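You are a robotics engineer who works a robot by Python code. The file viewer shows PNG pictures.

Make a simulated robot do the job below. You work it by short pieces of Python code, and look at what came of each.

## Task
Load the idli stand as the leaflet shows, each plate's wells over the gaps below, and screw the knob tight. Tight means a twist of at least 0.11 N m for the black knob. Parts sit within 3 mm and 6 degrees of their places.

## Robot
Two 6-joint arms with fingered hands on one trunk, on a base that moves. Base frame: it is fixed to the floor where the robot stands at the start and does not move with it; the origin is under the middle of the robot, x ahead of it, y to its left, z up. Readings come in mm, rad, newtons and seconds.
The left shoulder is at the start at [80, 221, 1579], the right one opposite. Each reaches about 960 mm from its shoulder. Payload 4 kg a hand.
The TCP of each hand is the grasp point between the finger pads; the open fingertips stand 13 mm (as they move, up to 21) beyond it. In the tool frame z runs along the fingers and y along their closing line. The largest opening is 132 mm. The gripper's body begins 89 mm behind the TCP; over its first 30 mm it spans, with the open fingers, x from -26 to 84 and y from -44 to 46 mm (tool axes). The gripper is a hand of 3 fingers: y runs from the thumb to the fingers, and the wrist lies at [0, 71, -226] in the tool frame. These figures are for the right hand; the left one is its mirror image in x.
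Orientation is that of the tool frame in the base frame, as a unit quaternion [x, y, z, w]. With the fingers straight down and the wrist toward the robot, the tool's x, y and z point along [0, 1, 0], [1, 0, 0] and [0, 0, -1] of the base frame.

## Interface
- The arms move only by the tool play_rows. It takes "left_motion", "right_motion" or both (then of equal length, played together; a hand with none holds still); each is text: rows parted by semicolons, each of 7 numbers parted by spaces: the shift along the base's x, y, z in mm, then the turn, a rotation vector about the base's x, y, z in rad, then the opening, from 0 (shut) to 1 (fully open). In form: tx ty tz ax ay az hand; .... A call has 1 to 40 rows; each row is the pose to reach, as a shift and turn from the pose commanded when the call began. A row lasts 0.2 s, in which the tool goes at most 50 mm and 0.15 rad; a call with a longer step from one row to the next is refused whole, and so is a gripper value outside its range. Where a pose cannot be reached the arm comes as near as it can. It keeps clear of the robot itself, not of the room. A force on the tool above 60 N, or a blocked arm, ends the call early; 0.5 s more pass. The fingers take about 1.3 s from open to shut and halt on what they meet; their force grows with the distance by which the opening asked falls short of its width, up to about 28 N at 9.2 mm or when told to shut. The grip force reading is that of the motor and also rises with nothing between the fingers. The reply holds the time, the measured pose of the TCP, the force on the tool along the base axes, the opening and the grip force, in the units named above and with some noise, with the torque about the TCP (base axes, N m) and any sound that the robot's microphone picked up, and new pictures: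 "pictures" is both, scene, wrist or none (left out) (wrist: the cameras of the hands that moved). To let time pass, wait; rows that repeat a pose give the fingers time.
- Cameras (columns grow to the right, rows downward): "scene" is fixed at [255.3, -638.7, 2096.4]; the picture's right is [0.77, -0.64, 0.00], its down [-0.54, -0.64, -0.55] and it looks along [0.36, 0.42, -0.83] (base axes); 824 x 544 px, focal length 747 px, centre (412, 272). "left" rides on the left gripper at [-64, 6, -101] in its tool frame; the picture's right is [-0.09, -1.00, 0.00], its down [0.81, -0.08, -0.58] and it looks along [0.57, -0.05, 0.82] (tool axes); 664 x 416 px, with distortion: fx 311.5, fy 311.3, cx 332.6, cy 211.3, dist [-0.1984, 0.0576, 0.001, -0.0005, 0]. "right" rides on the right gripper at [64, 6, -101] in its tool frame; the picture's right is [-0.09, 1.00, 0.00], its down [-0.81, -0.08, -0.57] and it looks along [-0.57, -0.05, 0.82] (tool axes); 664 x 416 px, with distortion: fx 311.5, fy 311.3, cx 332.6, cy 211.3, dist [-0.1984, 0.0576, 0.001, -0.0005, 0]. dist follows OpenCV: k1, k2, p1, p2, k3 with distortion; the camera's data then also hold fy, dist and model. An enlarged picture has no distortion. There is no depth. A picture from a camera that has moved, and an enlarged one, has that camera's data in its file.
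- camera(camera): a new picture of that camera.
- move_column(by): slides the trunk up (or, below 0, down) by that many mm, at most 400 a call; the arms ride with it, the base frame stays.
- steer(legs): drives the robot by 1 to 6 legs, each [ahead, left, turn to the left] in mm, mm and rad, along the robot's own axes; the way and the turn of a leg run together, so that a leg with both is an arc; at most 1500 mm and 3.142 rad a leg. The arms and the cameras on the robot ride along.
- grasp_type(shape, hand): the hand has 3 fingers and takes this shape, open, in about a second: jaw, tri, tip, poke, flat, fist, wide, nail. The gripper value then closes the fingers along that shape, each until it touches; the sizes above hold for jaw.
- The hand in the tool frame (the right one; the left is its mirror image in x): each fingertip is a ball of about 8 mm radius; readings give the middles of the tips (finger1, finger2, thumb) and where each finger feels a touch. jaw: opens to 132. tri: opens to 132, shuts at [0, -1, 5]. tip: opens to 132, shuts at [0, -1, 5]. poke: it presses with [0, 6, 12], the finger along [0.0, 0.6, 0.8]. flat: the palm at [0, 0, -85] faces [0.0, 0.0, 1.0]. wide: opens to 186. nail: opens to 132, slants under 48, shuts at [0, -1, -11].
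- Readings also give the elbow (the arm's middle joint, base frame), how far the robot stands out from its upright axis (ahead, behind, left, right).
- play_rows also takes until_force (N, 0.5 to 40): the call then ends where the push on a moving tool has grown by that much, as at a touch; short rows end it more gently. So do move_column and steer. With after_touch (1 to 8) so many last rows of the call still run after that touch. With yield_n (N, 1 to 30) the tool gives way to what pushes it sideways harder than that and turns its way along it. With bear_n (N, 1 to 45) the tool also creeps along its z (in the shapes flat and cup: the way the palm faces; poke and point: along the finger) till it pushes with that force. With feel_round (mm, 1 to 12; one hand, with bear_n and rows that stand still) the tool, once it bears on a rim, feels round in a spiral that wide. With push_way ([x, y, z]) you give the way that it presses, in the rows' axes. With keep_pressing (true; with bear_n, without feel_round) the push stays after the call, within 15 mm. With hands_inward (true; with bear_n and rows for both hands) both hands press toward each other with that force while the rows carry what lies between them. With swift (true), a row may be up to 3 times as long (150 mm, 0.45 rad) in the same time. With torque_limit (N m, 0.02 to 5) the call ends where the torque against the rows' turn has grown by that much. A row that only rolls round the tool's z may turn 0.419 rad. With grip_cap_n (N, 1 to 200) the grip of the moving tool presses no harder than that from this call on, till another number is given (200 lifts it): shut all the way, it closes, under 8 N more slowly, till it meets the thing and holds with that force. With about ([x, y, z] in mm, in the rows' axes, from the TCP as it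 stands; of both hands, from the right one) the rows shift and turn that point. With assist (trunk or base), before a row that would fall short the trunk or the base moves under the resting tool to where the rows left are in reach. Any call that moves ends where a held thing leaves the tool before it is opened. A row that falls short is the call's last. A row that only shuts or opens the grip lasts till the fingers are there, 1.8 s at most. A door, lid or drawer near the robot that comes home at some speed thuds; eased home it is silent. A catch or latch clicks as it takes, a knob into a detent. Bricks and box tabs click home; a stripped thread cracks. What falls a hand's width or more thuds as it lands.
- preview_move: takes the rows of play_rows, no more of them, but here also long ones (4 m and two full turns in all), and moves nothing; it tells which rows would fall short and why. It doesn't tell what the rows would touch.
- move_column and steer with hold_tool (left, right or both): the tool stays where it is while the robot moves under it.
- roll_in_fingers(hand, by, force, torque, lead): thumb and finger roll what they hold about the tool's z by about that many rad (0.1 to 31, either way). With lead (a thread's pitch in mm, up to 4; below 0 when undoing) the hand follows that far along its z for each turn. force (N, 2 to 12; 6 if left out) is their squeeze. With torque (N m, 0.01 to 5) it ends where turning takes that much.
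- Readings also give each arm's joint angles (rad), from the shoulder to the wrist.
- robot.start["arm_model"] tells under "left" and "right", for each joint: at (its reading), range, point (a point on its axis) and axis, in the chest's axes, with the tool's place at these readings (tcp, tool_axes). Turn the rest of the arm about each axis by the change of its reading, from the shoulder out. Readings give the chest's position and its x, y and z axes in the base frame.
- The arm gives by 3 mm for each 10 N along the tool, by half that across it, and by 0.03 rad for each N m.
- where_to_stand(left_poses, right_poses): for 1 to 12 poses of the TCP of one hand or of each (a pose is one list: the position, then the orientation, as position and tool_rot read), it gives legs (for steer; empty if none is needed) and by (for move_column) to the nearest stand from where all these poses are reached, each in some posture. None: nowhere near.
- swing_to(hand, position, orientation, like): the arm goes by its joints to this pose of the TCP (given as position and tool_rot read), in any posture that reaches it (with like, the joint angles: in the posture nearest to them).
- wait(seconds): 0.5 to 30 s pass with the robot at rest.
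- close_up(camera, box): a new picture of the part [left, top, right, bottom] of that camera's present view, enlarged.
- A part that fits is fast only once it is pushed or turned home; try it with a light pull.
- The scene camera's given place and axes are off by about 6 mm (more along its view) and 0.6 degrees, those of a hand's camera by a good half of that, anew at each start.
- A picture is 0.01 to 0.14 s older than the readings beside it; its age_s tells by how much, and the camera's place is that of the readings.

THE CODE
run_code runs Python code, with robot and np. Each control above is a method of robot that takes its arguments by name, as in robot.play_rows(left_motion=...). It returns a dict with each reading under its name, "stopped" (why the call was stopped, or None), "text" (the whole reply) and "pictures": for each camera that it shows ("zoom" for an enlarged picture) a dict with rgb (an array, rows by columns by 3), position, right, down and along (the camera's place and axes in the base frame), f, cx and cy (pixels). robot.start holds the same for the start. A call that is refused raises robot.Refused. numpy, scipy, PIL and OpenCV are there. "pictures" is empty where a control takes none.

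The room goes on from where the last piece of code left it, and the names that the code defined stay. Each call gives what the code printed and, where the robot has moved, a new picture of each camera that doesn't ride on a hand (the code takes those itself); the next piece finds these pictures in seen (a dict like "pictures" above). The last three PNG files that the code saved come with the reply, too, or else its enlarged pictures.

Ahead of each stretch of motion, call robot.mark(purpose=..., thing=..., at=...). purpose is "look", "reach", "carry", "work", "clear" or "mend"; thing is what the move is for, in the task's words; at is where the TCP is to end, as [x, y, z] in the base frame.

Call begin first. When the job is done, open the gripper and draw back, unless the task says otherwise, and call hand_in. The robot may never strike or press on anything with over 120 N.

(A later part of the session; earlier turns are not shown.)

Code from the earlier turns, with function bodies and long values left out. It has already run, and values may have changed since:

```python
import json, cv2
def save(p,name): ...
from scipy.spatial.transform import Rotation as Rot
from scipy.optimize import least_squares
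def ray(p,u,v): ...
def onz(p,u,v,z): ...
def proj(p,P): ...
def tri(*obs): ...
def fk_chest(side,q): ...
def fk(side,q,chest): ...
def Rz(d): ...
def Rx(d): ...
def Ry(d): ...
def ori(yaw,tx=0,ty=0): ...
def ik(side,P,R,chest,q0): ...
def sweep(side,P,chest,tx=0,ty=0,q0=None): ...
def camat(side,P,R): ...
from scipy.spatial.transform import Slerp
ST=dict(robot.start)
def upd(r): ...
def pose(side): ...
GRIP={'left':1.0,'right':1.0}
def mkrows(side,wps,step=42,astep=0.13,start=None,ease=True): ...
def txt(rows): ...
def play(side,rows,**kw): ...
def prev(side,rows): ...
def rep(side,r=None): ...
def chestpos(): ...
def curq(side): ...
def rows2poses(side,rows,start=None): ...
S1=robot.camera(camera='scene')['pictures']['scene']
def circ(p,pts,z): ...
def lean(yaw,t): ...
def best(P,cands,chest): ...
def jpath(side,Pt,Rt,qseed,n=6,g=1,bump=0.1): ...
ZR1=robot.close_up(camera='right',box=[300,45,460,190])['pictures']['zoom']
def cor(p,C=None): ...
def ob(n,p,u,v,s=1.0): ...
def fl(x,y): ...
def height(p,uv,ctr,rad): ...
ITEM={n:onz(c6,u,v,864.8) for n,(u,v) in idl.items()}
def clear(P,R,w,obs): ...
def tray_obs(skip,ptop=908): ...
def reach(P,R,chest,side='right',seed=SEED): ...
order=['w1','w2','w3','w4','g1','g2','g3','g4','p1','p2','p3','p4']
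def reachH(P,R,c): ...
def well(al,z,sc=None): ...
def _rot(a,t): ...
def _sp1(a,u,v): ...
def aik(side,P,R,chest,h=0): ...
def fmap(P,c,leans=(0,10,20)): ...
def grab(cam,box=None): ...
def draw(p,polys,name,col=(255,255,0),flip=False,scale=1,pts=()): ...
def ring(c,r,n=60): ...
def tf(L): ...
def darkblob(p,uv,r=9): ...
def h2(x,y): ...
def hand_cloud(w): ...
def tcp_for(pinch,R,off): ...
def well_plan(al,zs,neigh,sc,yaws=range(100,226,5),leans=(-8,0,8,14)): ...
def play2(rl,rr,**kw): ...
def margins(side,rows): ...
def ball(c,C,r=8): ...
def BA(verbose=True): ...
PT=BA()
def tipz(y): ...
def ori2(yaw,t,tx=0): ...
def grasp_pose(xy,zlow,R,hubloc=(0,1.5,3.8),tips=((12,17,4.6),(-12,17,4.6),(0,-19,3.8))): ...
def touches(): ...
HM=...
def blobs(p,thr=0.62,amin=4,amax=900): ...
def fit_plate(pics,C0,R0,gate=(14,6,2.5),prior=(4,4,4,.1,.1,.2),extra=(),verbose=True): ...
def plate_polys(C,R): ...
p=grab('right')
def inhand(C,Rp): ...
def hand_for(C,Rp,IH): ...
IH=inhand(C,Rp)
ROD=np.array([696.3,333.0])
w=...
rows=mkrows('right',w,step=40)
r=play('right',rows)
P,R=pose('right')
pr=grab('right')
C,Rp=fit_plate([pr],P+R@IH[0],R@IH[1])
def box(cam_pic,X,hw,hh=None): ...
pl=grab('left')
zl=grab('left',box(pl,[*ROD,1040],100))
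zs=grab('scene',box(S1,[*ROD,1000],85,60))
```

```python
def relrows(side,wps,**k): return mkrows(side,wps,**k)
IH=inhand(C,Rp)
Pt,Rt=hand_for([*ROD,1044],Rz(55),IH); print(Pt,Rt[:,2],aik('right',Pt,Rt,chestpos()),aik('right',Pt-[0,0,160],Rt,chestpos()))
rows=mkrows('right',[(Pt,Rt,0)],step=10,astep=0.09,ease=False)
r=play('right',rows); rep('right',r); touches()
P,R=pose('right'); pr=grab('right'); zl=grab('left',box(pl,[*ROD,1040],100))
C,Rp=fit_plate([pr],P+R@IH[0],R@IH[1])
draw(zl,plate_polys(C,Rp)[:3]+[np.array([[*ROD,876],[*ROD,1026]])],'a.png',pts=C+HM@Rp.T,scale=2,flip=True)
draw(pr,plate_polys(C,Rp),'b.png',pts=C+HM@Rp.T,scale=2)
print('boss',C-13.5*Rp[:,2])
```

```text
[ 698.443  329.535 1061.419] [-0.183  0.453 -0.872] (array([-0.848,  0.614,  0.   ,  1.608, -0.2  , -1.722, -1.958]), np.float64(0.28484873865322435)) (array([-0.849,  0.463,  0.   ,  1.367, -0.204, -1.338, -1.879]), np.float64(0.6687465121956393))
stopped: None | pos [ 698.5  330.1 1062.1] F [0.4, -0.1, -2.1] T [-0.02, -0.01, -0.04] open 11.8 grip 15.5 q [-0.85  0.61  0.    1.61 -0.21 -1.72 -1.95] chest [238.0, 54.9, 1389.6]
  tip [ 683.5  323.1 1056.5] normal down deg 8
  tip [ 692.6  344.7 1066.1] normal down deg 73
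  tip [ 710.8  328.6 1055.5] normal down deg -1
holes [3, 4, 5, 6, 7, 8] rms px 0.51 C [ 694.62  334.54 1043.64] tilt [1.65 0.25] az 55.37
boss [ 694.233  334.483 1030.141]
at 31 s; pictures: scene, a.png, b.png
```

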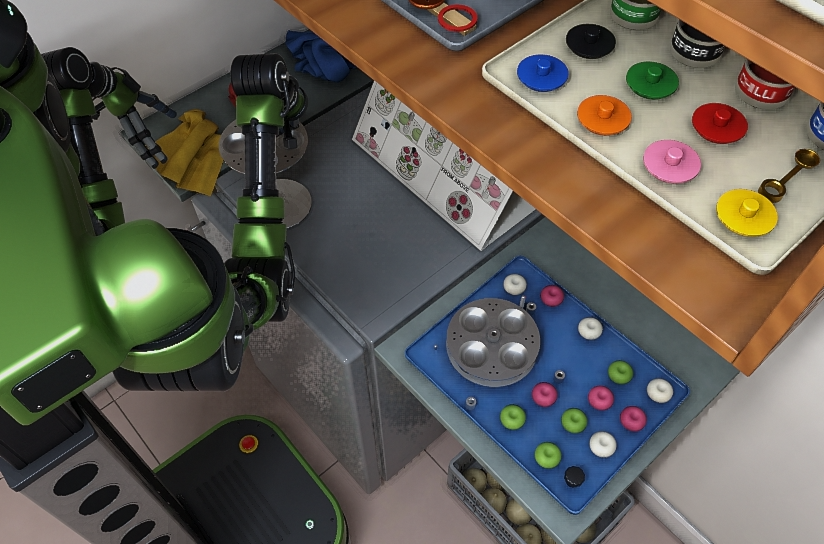

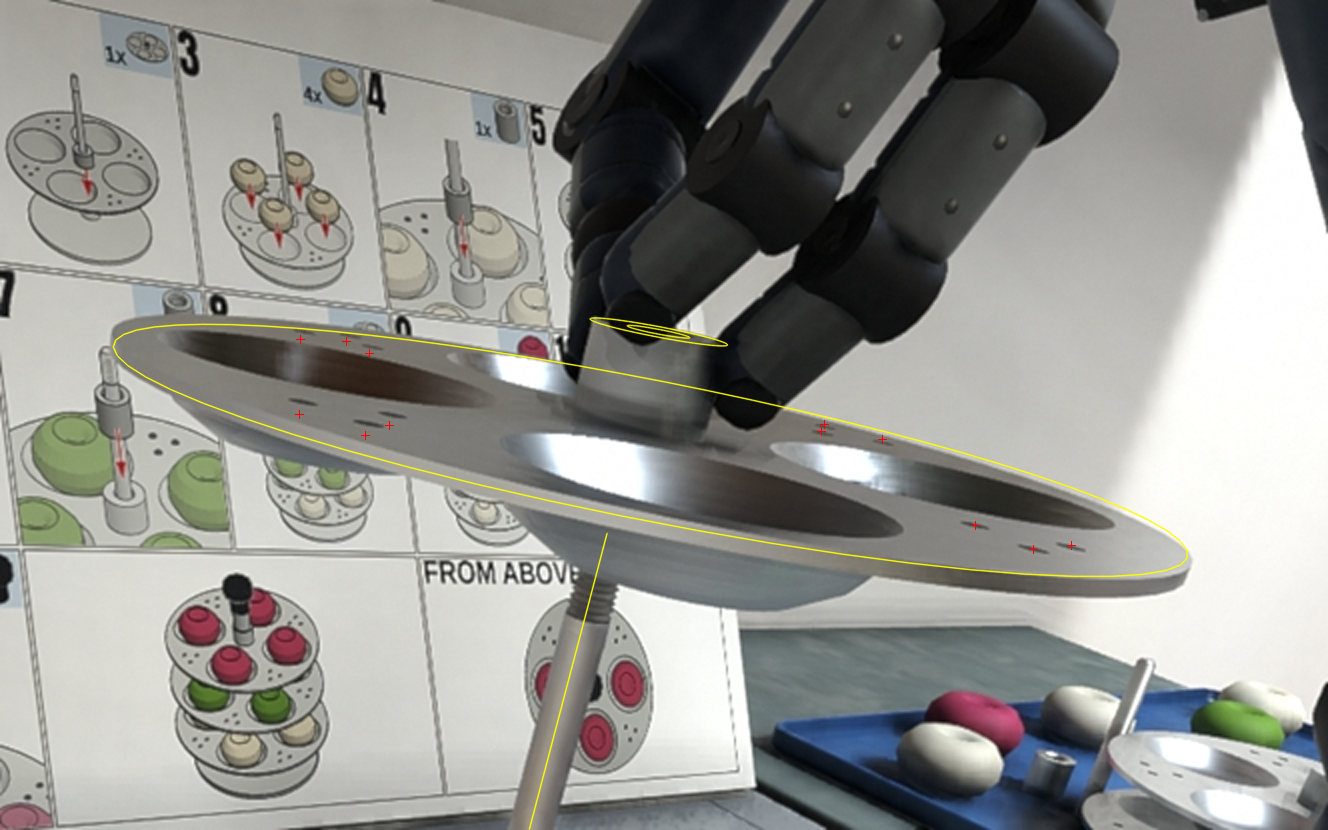

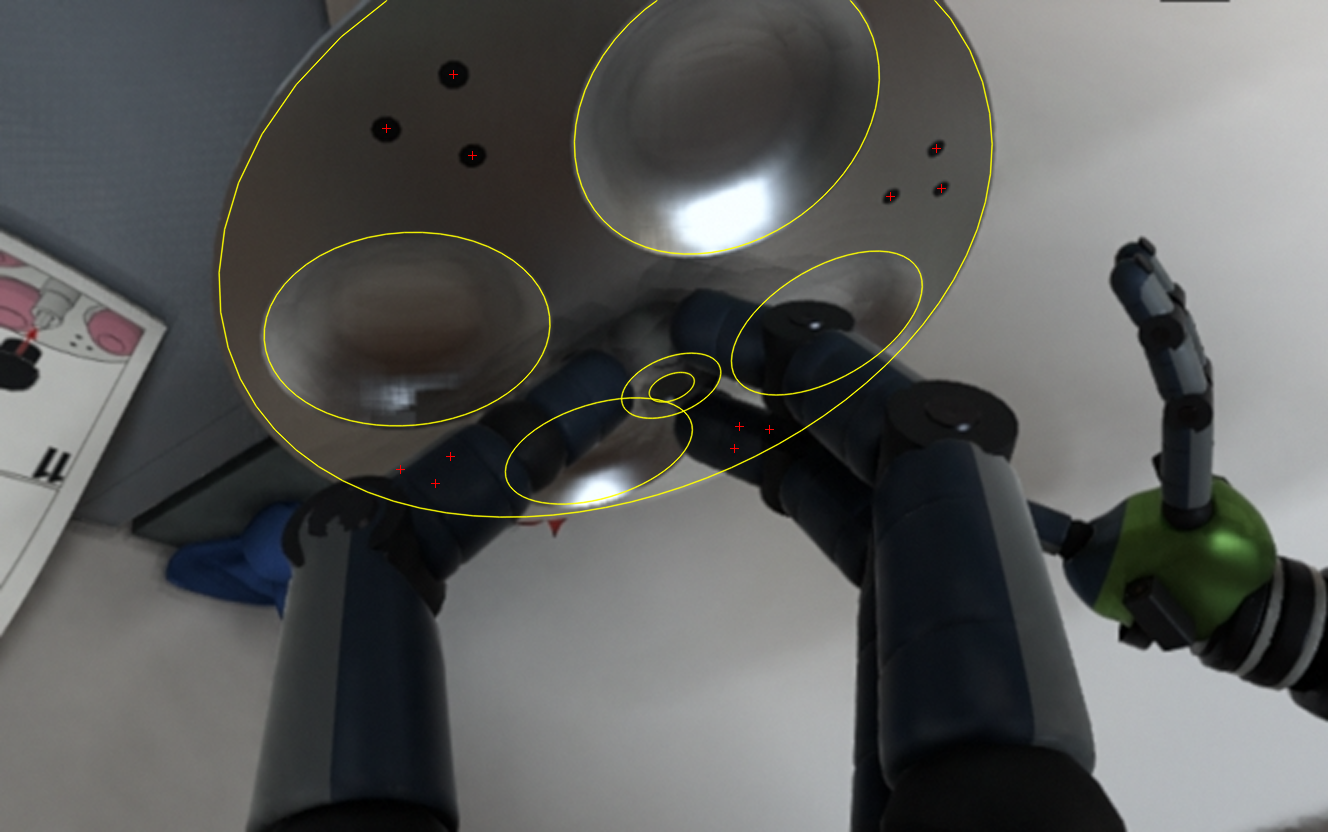

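```python
def f2(x,y): return h2(1327-x,831-y)
cl=cor(zl); pred=proj(cl,C+HM@Rp.T); ex=[]
for xy in [(303,402),(392,414),(368,423),(372,347),(975,524),(1033,549),(1071,546),(822,432),(882,441)]:
    uv=np.array(f2(*xy)); i=np.linalg.norm(pred-uv,axis=1).argmin(); ex.append((zl,HM[i],uv,0.8)); print(i,(pred[i]-uv).round(1),end=' ')
zr=grab('right',[130,0,530,260])
C2,Rp2=fit_plate([zr],C,Rp); 
C3,Rp3=fit_plate([zr],C2,Rp2,extra=ex)
print('boss',C2-13.5*Rp2[:,2],C3-13.5*Rp3[:,2])
draw(zl,plate_polys(C3,Rp3)[:3]+[np.array([[*ROD,876],[*ROD,1026]])],'a.png',pts=C3+HM@Rp3.T,scale=2,flip=True)
draw(zr,plate_polys(C3,Rp3),'b.png',pts=C3+HM@Rp3.T,scale=2)
```

```text
1 [ 1.9 -7.2] 0 [ 1.5 -6.7] 2 [ 1.7 -7.2] 9 [ 1.6 -4. ] 3 [ 0.2 -1.5] 4 [-0.  -0.9] 5 [ 0.  -0.7] 6 [ 0.4 -0.4] 7 [0. 0.] holes [3, 4, 5, 6, 7, 8] rms px 0.05 C [ 694.69  334.37 1044.3 ] tilt [1.27 0.1 ] az 55.28
holes [3, 4, 5, 6, 7, 8] rms px 0.16 C [ 694.65  334.53 1044.65] tilt [ 1.12 -0.58] az 55.39
boss [ 694.393  334.35  1030.808] [ 694.388  334.668 1031.152]
at 31 s; pictures: a.png, b.png
```

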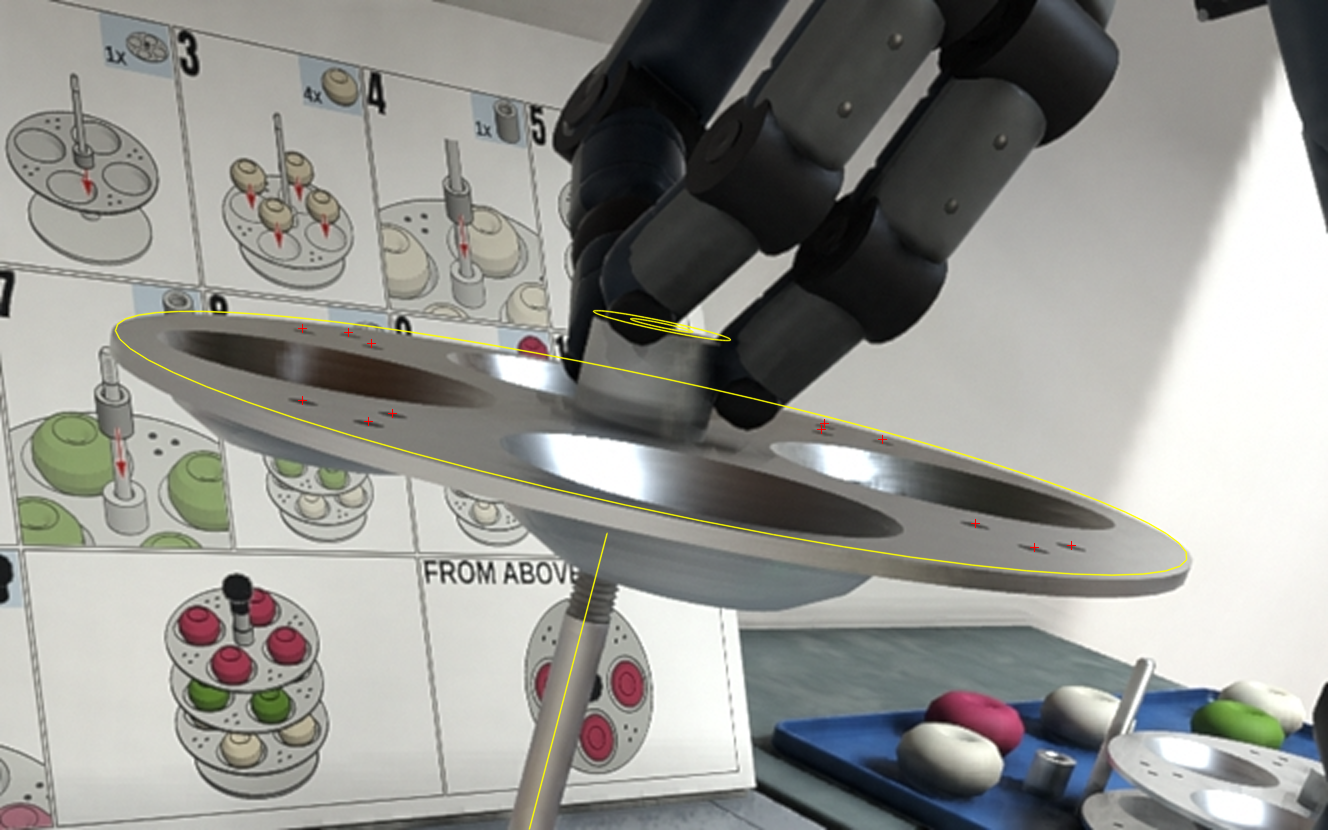

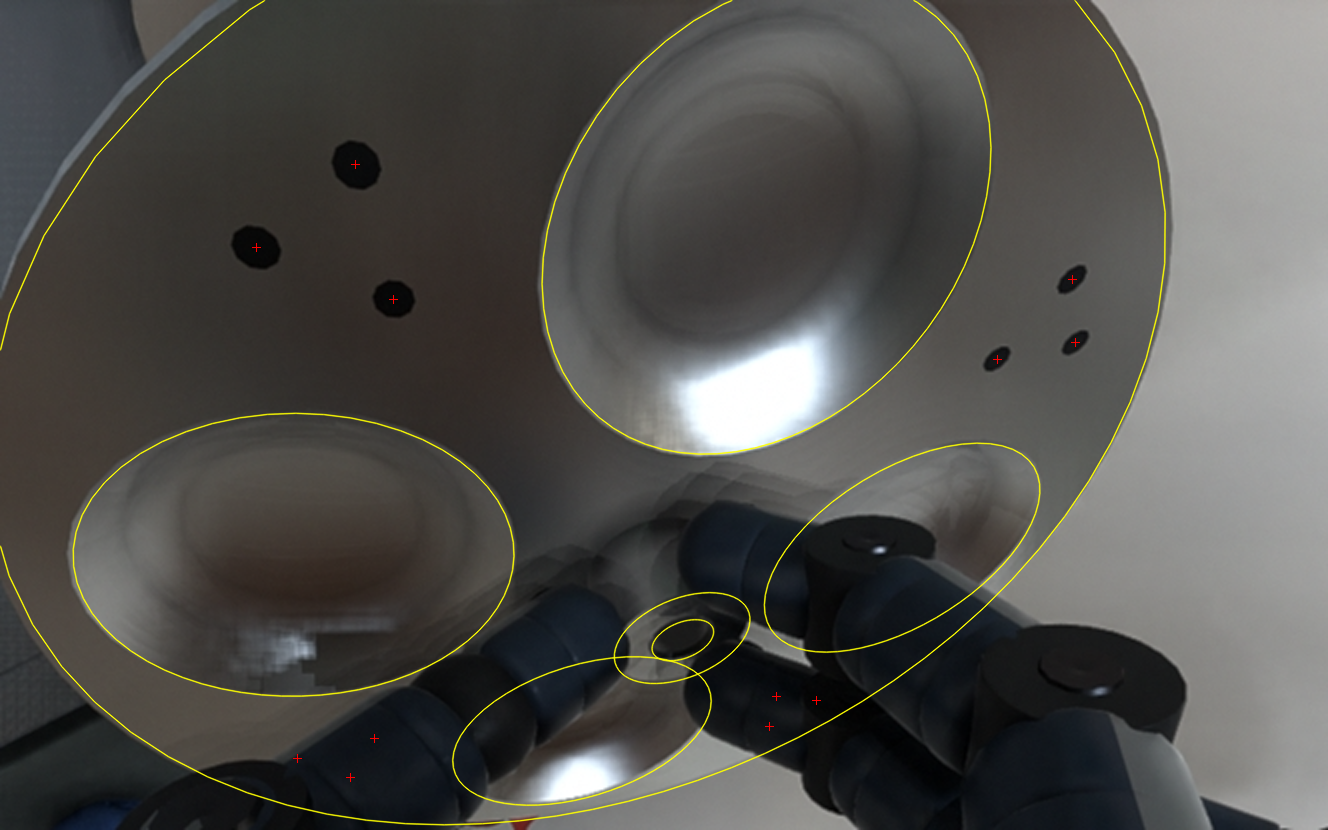

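```python
IH=inhand(C3,Rp3)
w=[(*hand_for([*ROD,1042.5],Rz(55.4),IH),0),(*hand_for([*ROD,1020],Rz(55.4),IH),0)]
P0,R0=pose('right'); rv=Rot.from_matrix(w[0][1]@R0.T).as_rotvec(); d0=w[0][0]-P0
rows=[np.r_[d0,rv,0],np.r_[d0-[0,0,1.5],rv,0]]+[np.r_[d0-[0,0,z],rv,0] for z in(4,7,11,15,19,23)]
r=play('right',rows,until_force=3); rep('right',r); touches()
def look_plate(IH,name='a.png',zc=None):
    P,R=pose('right'); zr=grab('right',[130,0,530,260]); C,Rp=fit_plate([zr],P+R@IH[0],R@IH[1],gate=(25,8,3))
    zl=grab('left',box(pl,[*ROD,zc or C[2]],100)); draw(zl,plate_polys(C,Rp)[:2]+[np.array([[*ROD,876],[*ROD,1026]])],name,scale=2,flip=True)
    return C,Rp
C,Rp=look_plate(IH)
```

```text
stopped: None | pos [ 698.9  326.5 1037. ] F [-1.4, 0.8, -1.5] T [0.02, -0.02, 0.03] open 11.8 grip 16.3 q [-0.86  0.57  0.    1.6  -0.22 -1.66 -1.95] chest [237.8, 55.0, 1389.6]
  tip [ 684.   319.4 1031.2] normal down deg 4
  tip [ 692.9  341.1 1040.8] normal down deg 75
  tip [ 711.3  324.9 1030.7] normal down deg 10
holes [3, 4, 5, 7, 8, 10] rms px 0.31 C [ 695.89  332.5  1017.69] tilt [1.4  1.22] az 54.6
at 33 s; pictures: scene, a.png
```

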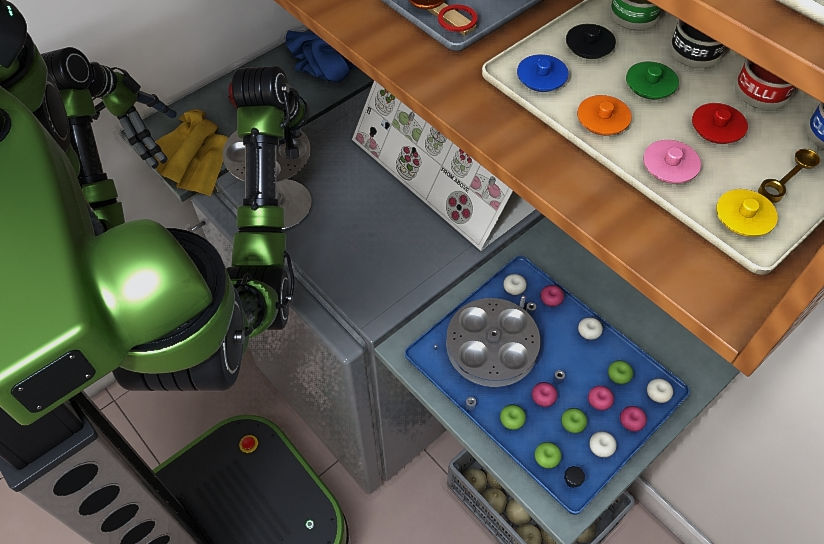

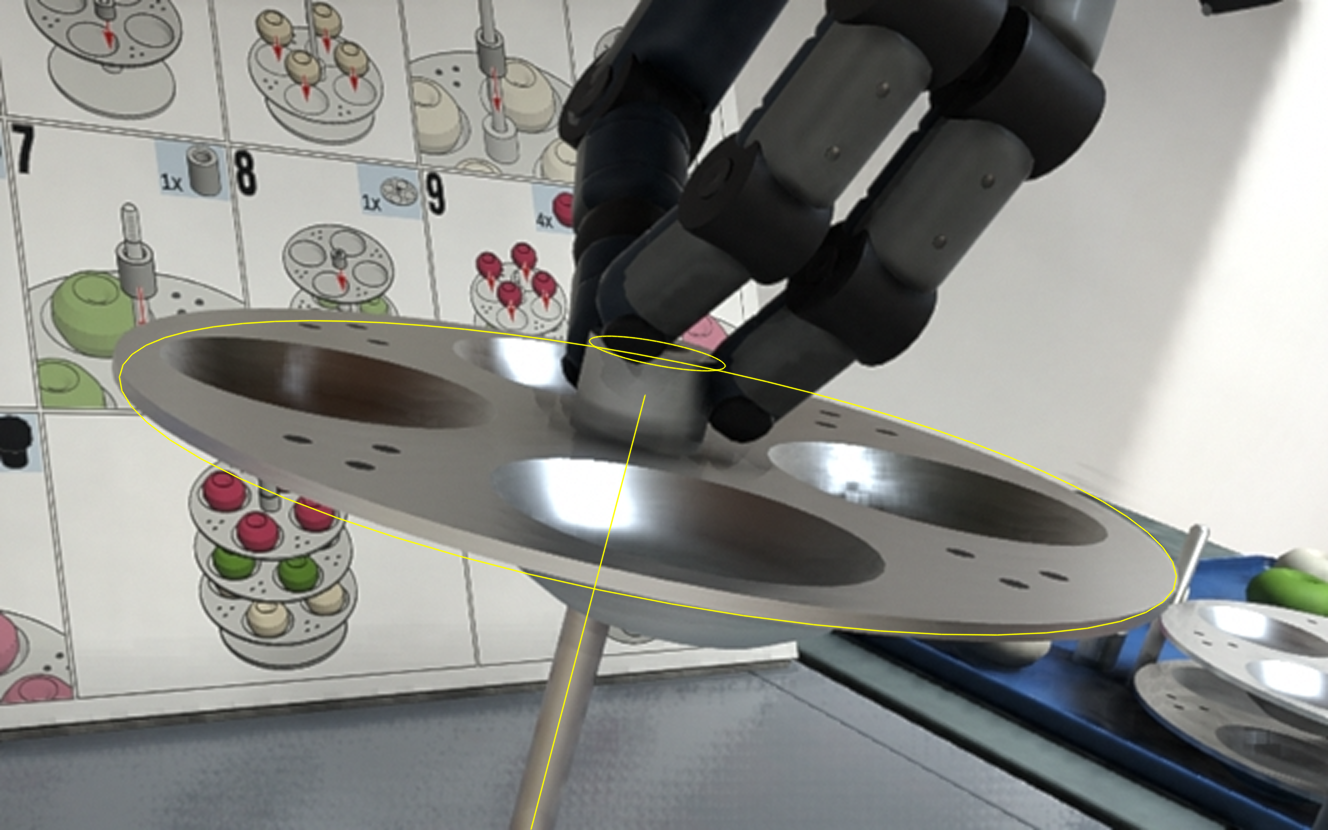

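```python
rows=[[0.6,0.4,-z,0,0,0,0] for z in list(range(5,131,5))+[133,136]]
r=play('right',rows,until_force=6); rep('right',r); touches()
C,Rp=look_plate(IH)
```

```text
stopped: stopped in row 28 (right hand): the force on the tool changed by as much as was asked; the commanded pose now lies on the row's line, as far along as the tool got | pos [698.5 328.2 907.1] F [-2.2, -0.3, 0.7] T [-0.09, -0.04, -0.01] open 12.5 grip 15.7 q [-0.86  0.46  0.    1.38 -0.23 -1.34 -1.88] chest [237.5, 54.8, 1389.5]
  tip [683.1 321.9 902. ] normal down deg 15
  tip [690.7 341.5 912.7] normal down deg 78
  tip [710.9 326.6 900.8] normal down deg 4
holes [3, 4, 5, 6, 7, 8] rms px 0.04 C [696.55 332.03 889.24] tilt [0.52 0.02] az 54.67
at 39 s; pictures: scene, a.png
```

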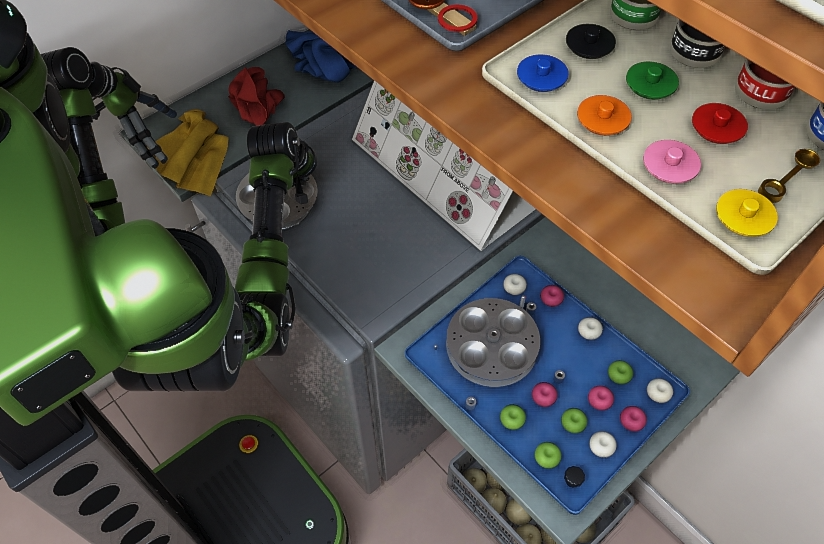

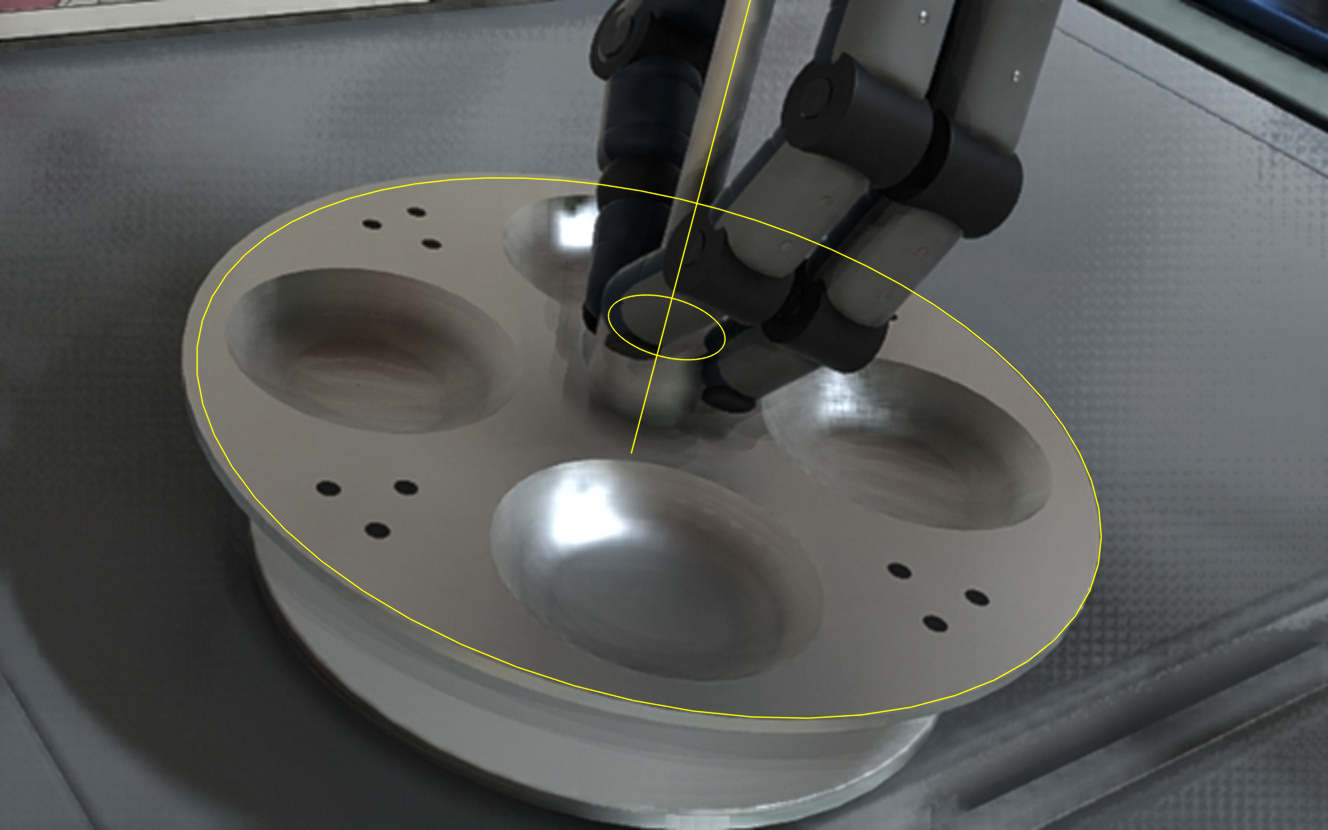

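```python
robot.mark(purpose='mend',thing='idli stand',at=[726.5,320,907])
rows=[[28*a,-8*a,0,0,0,0,0] for a in (.1,.25,.42,.6,.77,.92,1)]
r=play('right',rows,until_force=12); rep('right',r); touches()
ROD=np.array([724.,325]); C,Rp=look_plate(IH)
sc=grab('scene',[400,240,700,520]); save(sc,'b.png')
```

```text
stopped: None | pos [726.8 319.6 907. ] F [-3.6, 0.8, -0.3] T [-0.02, 0.02, 0.02] open 12.4 grip 16.1 q [-0.81  0.5   0.    1.33 -0.21 -1.31 -1.92] chest [237.4, 55.1, 1389.6]
  tip [711.4 313.3 901.9] normal down deg 14
  tip [719.  332.9 912.6] normal down deg 73
  tip [739.2 318.  900.7] normal down deg 6
holes [3, 4, 5, 6, 7, 8, 10] rms px 0.37 C [723.63 323.36 889.31] tilt [1.   1.31] az 54.23
at 41 s; pictures: scene, a.png, b.png
```

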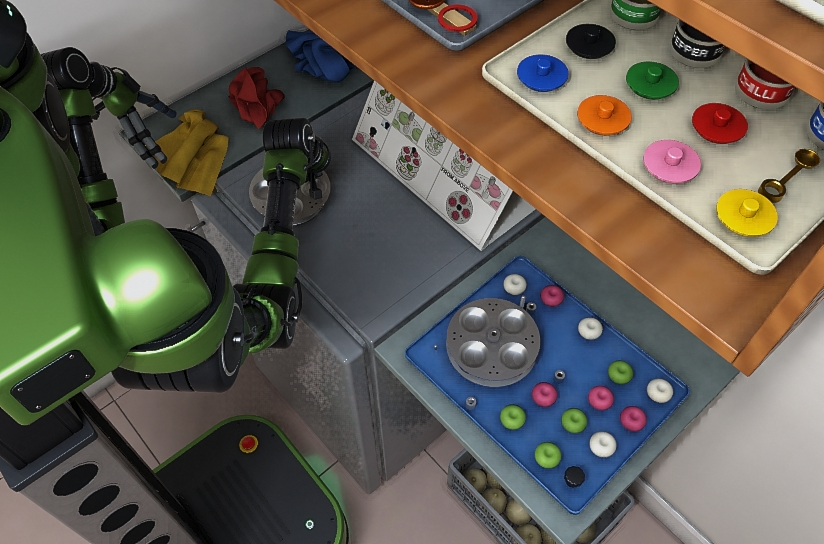

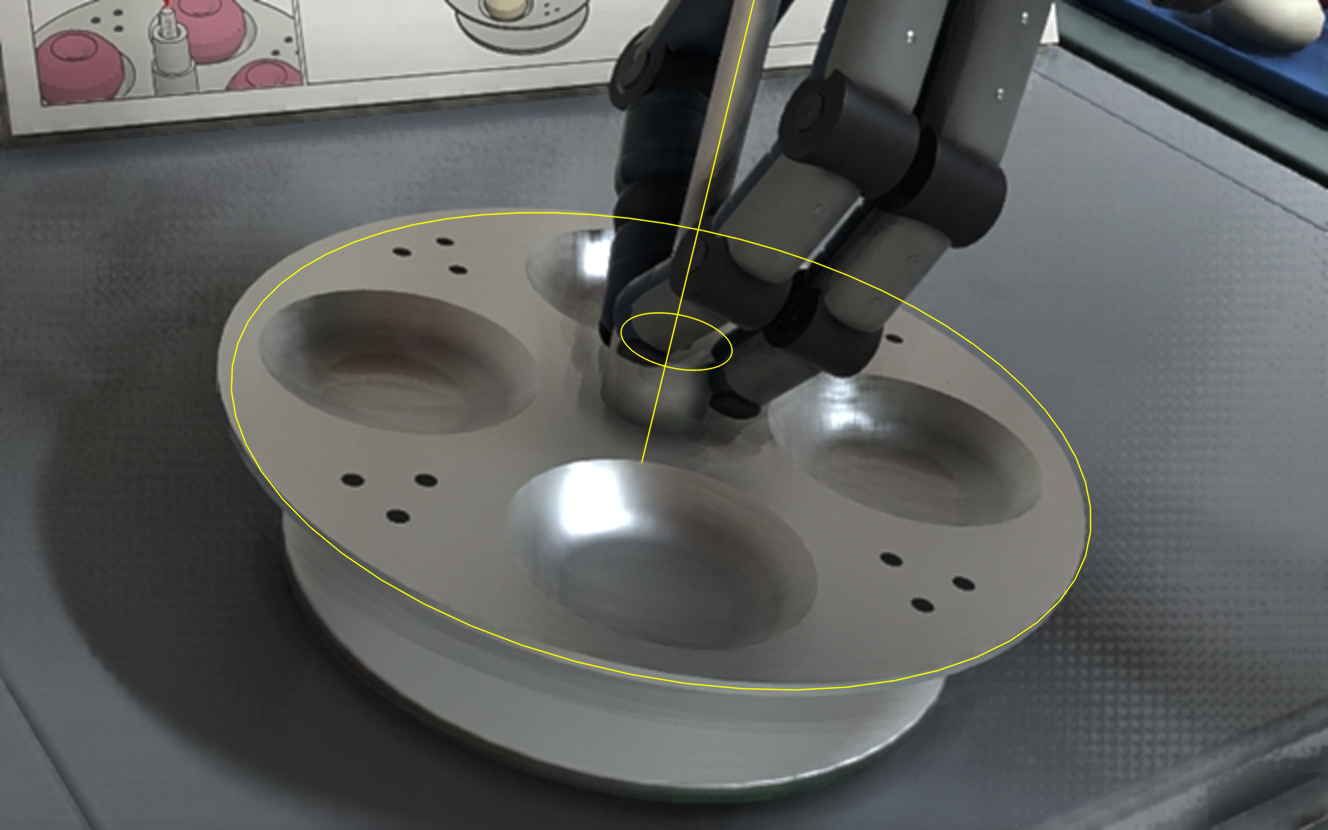

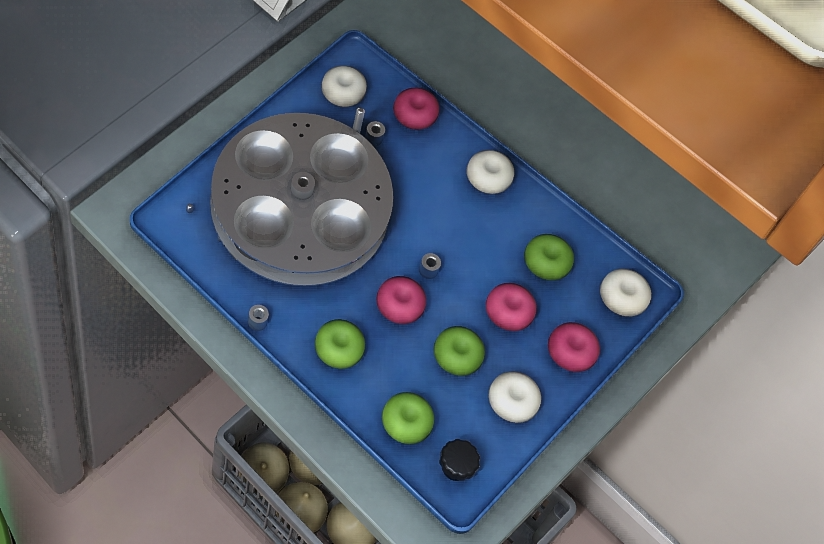

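```python
ZR_p1=grab('right',[130,0,530,260]); ZL_p1=grab('left',box(pl,[*ROD,889],100))
def colmask(rgb,kind):
    a=rgb.astype(np.float32); r,g,b=a[...,0],a[...,1],a[...,2]
    if kind=='g': return (g>1.25*b+4)&(g>r*1.05)
    if kind=='p': return (r>1.45*g+4)&(r>b*1.1)
    return (r>0.9*b)&(r>55)
def loc_idli(n,z=867.3,pic=None,X=None,show=False):
    X=ITEM[n] if X is None else X
    p=pic or grab('scene',box(S1,X,26,18)); c=cor(p)
    m=colmask(p['rgb'],n[0]).astype('uint8'); m=cv2.morphologyEx(m,cv2.MORPH_OPEN,np.ones((5,5)))
    nn,lab=cv2.connectedComponents(m); uv=proj(c,X); l=lab[int(uv[1]),int(uv[0])]
    if l==0: return None,None
    cnt=max(cv2.findContours((lab==l).astype('uint8'),cv2.RETR_EXTERNAL,cv2.CHAIN_APPROX_NONE)[0],key=len)
    (u,v),(a,b),ang=cv2.fitEllipse(cnt); d=(X-c['position'])@c['along']
    return onz(c,u,v,z),(round(a*d/c['f'],1),round(b*d/c['f'],1))
for n in order:
    X,s=loc_idli(n); print(n,X.round(1),s); ITEM[n]=X
ITEM['spA']=PT['spA'].copy(); ITEM['spB']=PT['spB'].copy(); ITEM['spC']=onz(cor(sc),376,129,872.5); ITEM['knob']=onz(cor(sc),460,458,882)
print(ITEM['spC'],ITEM['knob'])
def hand_cloud(w):
    y=w/2+8; out=[]
    for x,s in ((12,1),(-12,1),(0,-1)):
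        pts=[np.array([x,s*y,5.5]),np.array([x,s*(y+min(12,max(0,(75-y)*.25))),-12.]),np.array([x,s*(y+(75-y)*.33),-38.]),np.array([x,s*36,-85.])]
        for a in np.linspace(0,1,4): out.append((pts[0]+(pts[1]-pts[0])*a,8+1.5*a))
        for a in np.linspace(0,1,4)[1:]: out.append((pts[1]+(pts[2]-pts[1])*a,11))
        for a in np.linspace(0,1,5)[1:]: out.append((pts[2]+(pts[3]-pts[2])*a,12))
    for yy in np.linspace(-30,32,7):
        for x in(-14,14):
            for z in (-103,-120,-138): out.append((np.array([x,yy,z]),14))
    for z in(-160,-180): out.append((np.array([0,(-z-138)*.8,z]),38))
    out+=[(np.array([70,6,-110.]),20),(np.array([45,6,-120.]),10),(np.array([60,6,-140.]),8)]
    return np.array([o[0] for o in out]),np.array([o[1] for o in out])
hand_pts=hand_cloud
def tray_obs(skip,ptop=909):
    o=[(v[0],v[1],r_,850,z_) for n,v in ITEM.items() if n[0] in 'wgp' and n not in skip for r_,z_ in((23,871),(20,877),(15,881))]
    o+=[(v[0],v[1],9,850,873) for n,v in ITEM.items() if n[:2]=='sp' and n not in skip]
    if 'knob' not in skip: o.append((*ITEM['knob'][:2],18,850,886))
    o+=[(*PT['pinT'][:2],4,850,929),(797.8,-220,4,850,929)]
    if ptop: o+=[(797.8,-220,86,850,ptop-15),(797.8,-220,11,850,ptop)]
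    return o
OFFI=[0,0.9,4.5]
def pick_opts(n,skip,ptop,leans=(0,5,10),w=57):
    obs=tray_obs(skip+[n],ptop); out=[]
    for t in leans:
        s=[]
        for y in range(10,171,10):
            R=lean(y,t); P=tcp_for([*ITEM[n][:2],870],R,OFFI)
            m=min(aik('right',P,R,chestpos())[1],aik('right',P+[0,0,60],R,chestpos())[1])
            if m>0.03: s.append(f"{y}:{min(clear(P+[0,0,dz],R,w,obs) for dz in (0,8,20,45)):.0f}")
        print(n,'lean',t,' '.join(s))
for i,n in enumerate(['w1','w2','w3','w4']): pick_opts(n,['w1','w2','w3','w4'][:i],909)
```

```text
w1 [ 926.  -151.6  867.3] (np.float64(41.1), np.float64(45.8))
w2 [ 963.2 -315.8  867.3] (np.float64(41.7), np.float64(46.8))
w3 [ 961.4 -483.8  867.3] (np.float64(42.3), np.float64(48.4))
w4 [ 807.2 -484.4  867.3] (np.float64(43.5), np.float64(47.8))
g1 [ 935.8 -413.7  867.3] (np.float64(42.2), np.float64(47.5))
g2 [ 725.2 -347.6  867.3] (np.float64(44.0), np.float64(46.2))
g3 [ 802.2 -422.6  867.3] (np.float64(43.4), np.float64(47.1))
g4 [ 721.4 -436.1  867.3] (np.float64(44.3), np.float64(47.0))
p1 [ 961.9 -218.1  867.3] (np.float64(41.5), np.float64(46.3))
p2 [ 870.3 -424.3  867.3] (np.float64(42.9), np.float64(47.4))
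p3 [ 883.5 -487.6  867.3] (np.float64(43.0), np.float64(48.2))
p4 [ 798.9 -353.7  867.3] (np.float64(43.3), np.float64(46.5))
[ 911.093 -210.307  872.5  ] [ 723.698 -491.888  882.   ]
w1 lean 0 70:2 80:2 90:5 100:8 110:4 120:3 130:5 140:9 150:15 160:12 170:6
w1 lean 5 70:3 80:2 90:5 100:8 110:5 120:3 130:4 140:8 150:14 160:10 170:5
w1 lean 10 70:3 80:2 90:4 100:9 110:5 120:3 130:4 140:7 150:13 160:8 170:3
w2 lean 0 90:25 100:23 110:23 120:25 130:29 140:35 150:41
w2 lean 5 80:22 90:25 100:23 110:24 120:26 130:30 140:36 150:42
w2 lean 10 60:23 70:21 80:21 90:24 100:24 110:25 120:27 130:31 140:37 150:42
w3 lean 0 130:3 140:5 170:5
w3 lean 5 110:5 120:3 130:4 140:6 160:5
w3 lean 10 90:1 100:1 110:5 120:4 130:4 140:7
w4 lean 0 50:1 60:-3 70:-6 80:-7 90:-5 100:-5 110:-7 120:-6 130:-3 160:8 170:5
w4 lean 5 40:7 50:1 60:-4 70:-6 80:-7 90:-6 100:-5 110:-7 120:-6 130:-3 160:8 170:5
w4 lean 10 40:7 50:0 60:-5 70:-8 80:-8 90:-7 100:-5 110:-7 120:-6 130:-3 160:8 170:5
at 41 s; pictures: 106_zoom.png, 107_zoom.png, 108_zoom.png
```

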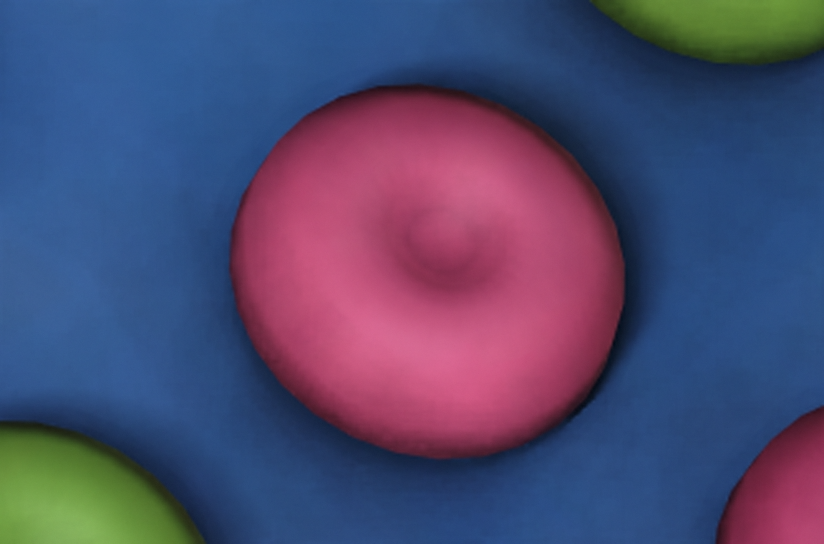

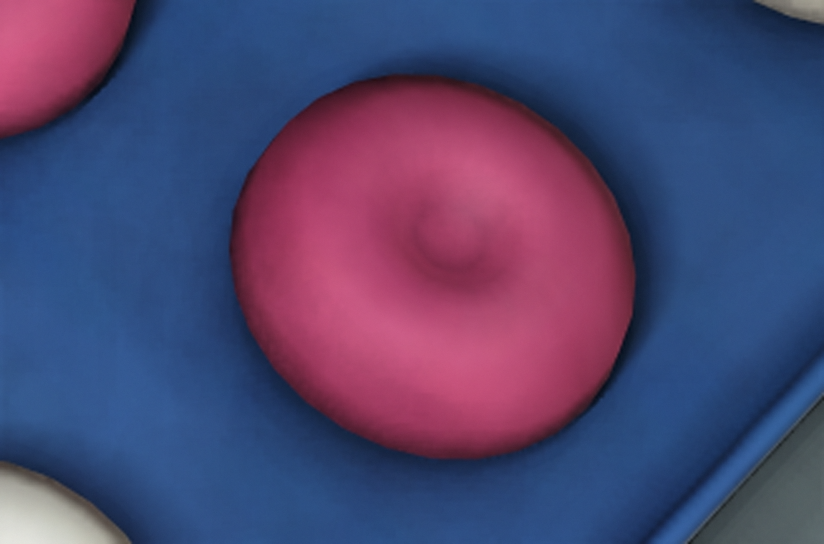

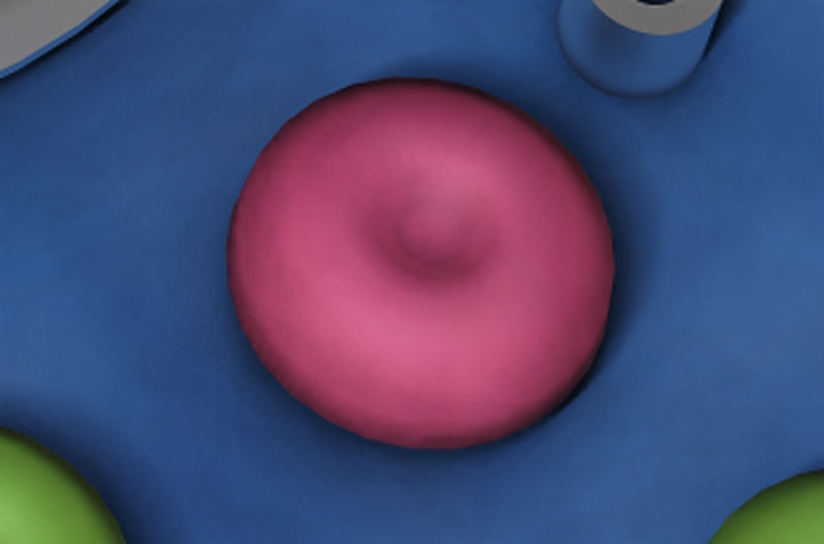

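```python
cs=cor(sc)
print('corner FL',tri((cs,133,217),(cor(ZR1),*fl(303,785))),'BL',tri((cs,355,32),(cor(ZR1),*fl(447,92))))
print([onz(cs,u,v,860).round() for u,v in((400,65),(640,250),(660,325),(490,515),(300,72),(170,182),(160,252),(420,505))])
def well_opts(al,zs,neigh,sc_,leans=(0,5),w=54,yaws=range(110,226,5)):
    obs=[(*sc_,4,850,1026),(*sc_,11,850,zs+15.5)]+[(*well(a,0,sc_)[:2],r_,zs,zs+z_) for a in neigh for r_,z_ in((23,8),(20,14),(15,18))]
    for t in leans:
        s=[]
        for y in yaws:
            R=lean(y,t); P=tcp_for(well(al,zs+11.5,sc_),R,OFFI)
            m=min(aik('right',P,R,chestpos())[1],aik('right',P+[0,0,1055-zs-11.5],R,chestpos())[1])
            if m>0.03: s.append(f"{y}:{min(clear(P+[0,0,dz],R,w,obs) for dz in(0,10,25,45,80)):.0f}")
        print(al,neigh,'lean',t,' '.join(s))
a=54.3
well_opts(a,889.3,[],ROD); well_opts(a,889.3,[a+90,a-90],ROD); well_opts(a+90,889.3,[],ROD); well_opts(a+90,889.3,[a],ROD); well_opts(a+270,889.3,[],ROD); well_opts(a+270,889.3,[a],ROD); well_opts(a+180,889.3,[a+90,a+270],ROD)
```

```text
corner FL (array([ 673.371, -117.501,  847.945]), [0.3, 0.3]) BL (array([ 987.931, -104.905,  858.421]), [2.3, 2.3])
[array([ 992., -168.,  860.]), array([1011., -463.,  860.]), array([ 964., -524.,  860.]), array([ 715., -540.,  860.]), array([ 908., -107.,  860.]), array([ 722., -117.,  860.]), array([ 665., -168.,  860.]), array([ 676., -495.,  860.])]
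54.3 [] lean 0 160:-4 165:-1 170:3 175:7 180:9 185:7 190:4 195:1 200:-2 205:-5 210:-7 215:-10 220:-11
54.3 [] lean 5 145:-8 150:-9 155:-7 160:-3 165:1 170:3 175:2 180:-1 185:-4 190:-6 195:-7 200:-6 205:-8 210:-11 215:-12 220:-11
54.3 [144.3, -35.7] lean 0 160:-4 165:-1 170:3 175:4 180:4 185:5 190:4 195:1 200:-2 205:-5 210:-7 215:-10 220:-11
54.3 [144.3, -35.7] lean 5 145:-8 150:-9 155:-7 160:-3 165:1 170:3 175:2 180:-1 185:-4 190:-6 195:-7 200:-6 205:-8 210:-11 215:-12 220:-11
144.3 [] lean 0 145:-11 150:-10 155:-6 160:-2 165:-1 170:-1 175:-0 180:1 185:3 190:5 195:8 200:10 205:13 210:11 215:7 220:3
144.3 [] lean 5 145:-11 150:-11 155:-10 160:-6 165:-3 170:-3 175:-5 180:-6 185:-7 190:-5 195:-3 200:-1 205:2 210:4 215:6 220:5 225:0
144.3 [54.3] lean 0 145:-11 150:-10 155:-6 160:-2 165:-1 170:-1 175:-0 180:1 185:3 190:4 195:4 200:5 205:7 210:9 215:7 220:3
144.3 [54.3] lean 5 145:-11 150:-11 155:-10 160:-6 165:-3 170:-3 175:-5 180:-6 185:-7 190:-5 195:-3 200:-1 205:2 210:4 215:6 220:5 225:0
324.3 [] lean 0 135:-10 140:-6 145:-3 150:-7 155:-11 160:-11 165:-9 170:-6 175:-4 180:-1 185:2 190:5 195:7 200:10 205:13 210:14 215:16
324.3 [] lean 5 130:-11 135:-7 140:-4 145:-7 150:-10 155:-11 160:-9 165:-6 170:-5 175:-3 180:-1 185:2 190:6 195:8 200:12 205:15 210:18 215:21
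324.3 [54.3] lean 0 135:-10 140:-6 145:-3 150:-7 155:-11 160:-11 165:-9 170:-6 175:-4 180:-1 185:2 190:5 195:7 200:10 205:13 210:14 215:16
324.3 [54.3] lean 5 130:-11 135:-7 140:-4 145:-7 150:-10 155:-11 160:-9 165:-6 170:-5 175:-3 180:-1 185:2 190:6 195:8 200:12 205:15 210:18 215:21
234.3 [144.3, 324.3] lean 0 150:14 155:15 160:13 165:10 170:8 175:6 180:5 185:4 190:4 195:2 200:1 205:-1 210:-1 215:-1
234.3 [144.3, 324.3] lean 5 150:15 155:16 160:13 165:11 170:8 175:6 180:5 185:4 190:4 195:4 200:5 205:6 210:3 215:-0 220:-3
at 41 s; pictures: none, as the robot has not moved
```

```python
DONE=[]; PL=[889.3]; AZ=[54.3]; FILLED=[]; PTOP=[909]; STACKTOP=[904.5]
def all_obs(skip=(),stand=True):
    o=tray_obs(DONE+list(skip),PTOP[0])
    if stand:
        o+=[(*ROD,4,850,1026),(*ROD,11,850,STACKTOP[0])]+[(*ROD,86,z-14,z) for z in PL]
        o+=[(x,y,r_,z,z+z_) for x,y,z in FILLED for r_,z_ in((23,8),(20,14),(15,18))]
    for y in np.arange(-40,390,30): o+=[(955,y,20,850,890),(985,y,20,850,940),(1015,y,20,850,995),(1050,y,20,850,1060),(1085,y,20,850,1120)]
    Pl,Rl=pose('left')
    for t in ST['left_fingertips']: X=Pl+Rl@np.array(t); o.append((X[0],X[1],15,X[2]-15,X[2]+80))
    return o
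def check(rows,obs,held=None,skipfirst=0,skiplast=0):
    ps=[pose('right')]+rows2poses('right',rows); gs=np.r_[ST['right_opening']/132,np.array(rows)[:,6]]; out=[]
    for i in range(1,len(ps)):
        m=1e9
        for a in(.25,.5,.75,1):
            P=ps[i-1][0]*(1-a)+ps[i][0]*a; R=Slerp([0,1],Rot.from_matrix([ps[i-1][1],ps[i][1]]))(a).as_matrix()
            w=(gs[i-1]*(1-a)+gs[i]*a)*132 if held is None else held[0]
            m=min(m,clear(P,R,w,obs))
            if held is not None and len(held)>1:
                W=P+held[1]@R.T
                for (x,y,r_,z0,z1) in obs: m=min(m,(np.hypot(np.maximum(np.hypot(W[:,0]-x,W[:,1]-y)-r_,0),np.maximum(np.maximum(W[:,2]-z1,z0-W[:,2]),0))-held[2]).min())
        out.append(round(m))
    mg=margins('right',rows); print(len(rows),'rows; clear',out,'\n  margin',mg); return out,mg
P0,R0=pose('right')
Rk=lean(150,0); Pk=tcp_for([*ITEM['w1'][:2],870.3],Rk,OFFI); OP=58/132
g0=38/132
w=[(P0-R0[:,2]*14,R0,g0),(P0-R0[:,2]*45+[4,-12,0],R0,g0),([765,150,1000],lean(160,16),OP),([880,-80,975],lean(150,3),OP),(Pk+[-3,5,62],Rk,OP),(Pk+[0,0,32],Rk,OP)]
GRIP['right']=g0
rows=np.vstack([[[-1,0,0,0,0,0,g0]],mkrows('right',w)]); out,mg=check(rows,all_obs())
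```

```text
16 rows; clear [-3, 2, 3, 25, 60, 96, 117, 139, 125, 106, 85, 72, 70, 61, 34, 22] 
  margin [0.69, 0.63, 0.55, 0.48, 0.43, 0.41, 0.41, 0.4, 0.4, 0.42, 0.44, 0.47, 0.5, 0.46, 0.46, 0.48]
at 41 s; pictures: none, as the robot has not moved
```

```python
robot.mark(purpose='clear',thing='plate',at=list(w[1][0]))
r=play('right',[[0,0,0,0,0,0,g0]]); 
robot.mark(purpose='reach',thing='white idli',at=list(Pk))
rows=mkrows('right',w)
r=play('right',rows); rep('right',r); print(w[-1][0],r['right_fingertips'])
pr=grab('right'); zr=grab('right',box(pr,ITEM['w1'],110))
draw(zr,[ring(ITEM['w1'],23)],'a.png',pts=[ITEM['w1']])
zl=grab('left',box(pl,[*ROD,889],100)); zs=grab('scene',box(S1,[*ROD,920],75,50))
Cl,Rl=fit_plate([zl],np.r_[ROD,889.3],Rz(54.3),prior=(4,4,.5,.01,.01,.2)); Cs,Rs=fit_plate([zs],np.r_[ROD,889.3],Rz(54.3),prior=(4,4,.5,.01,.01,.2))
draw(zs,plate_polys(Cs,Rs),'b.png',pts=Cs+HM@Rs.T)
```

```text
stopped: None | pos [ 925.1 -151.4  905.9] F [-0.2, 0.6, -0.4] T [0.03, 0.02, 0.0] open 56.9 grip 0.0 q [-0.09  0.49  0.    1.36 -0.4  -1.27 -2.52] chest [238.1, 53.4, 1390.4]
[ 926.734 -152.093  906.8  ] [[12.5, 36.2, 5.3], [-12.6, 36.4, 5.0], [0.1, -38.1, 4.5]]
holes [0, 1, 2, 3, 4, 5, 6, 7, 8, 9, 10, 11] rms px 0.04 C [724.47 324.58 889.93] tilt [-0.1  -0.31] az 57.4
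holes [0, 1, 2, 3, 4, 5, 6, 7, 8, 9, 10, 11] rms px 0.03 C [724.26 324.44 889.3 ] tilt [-0.06 -0.15] az 57.52
at 47 s; pictures: scene, a.png, b.png
```

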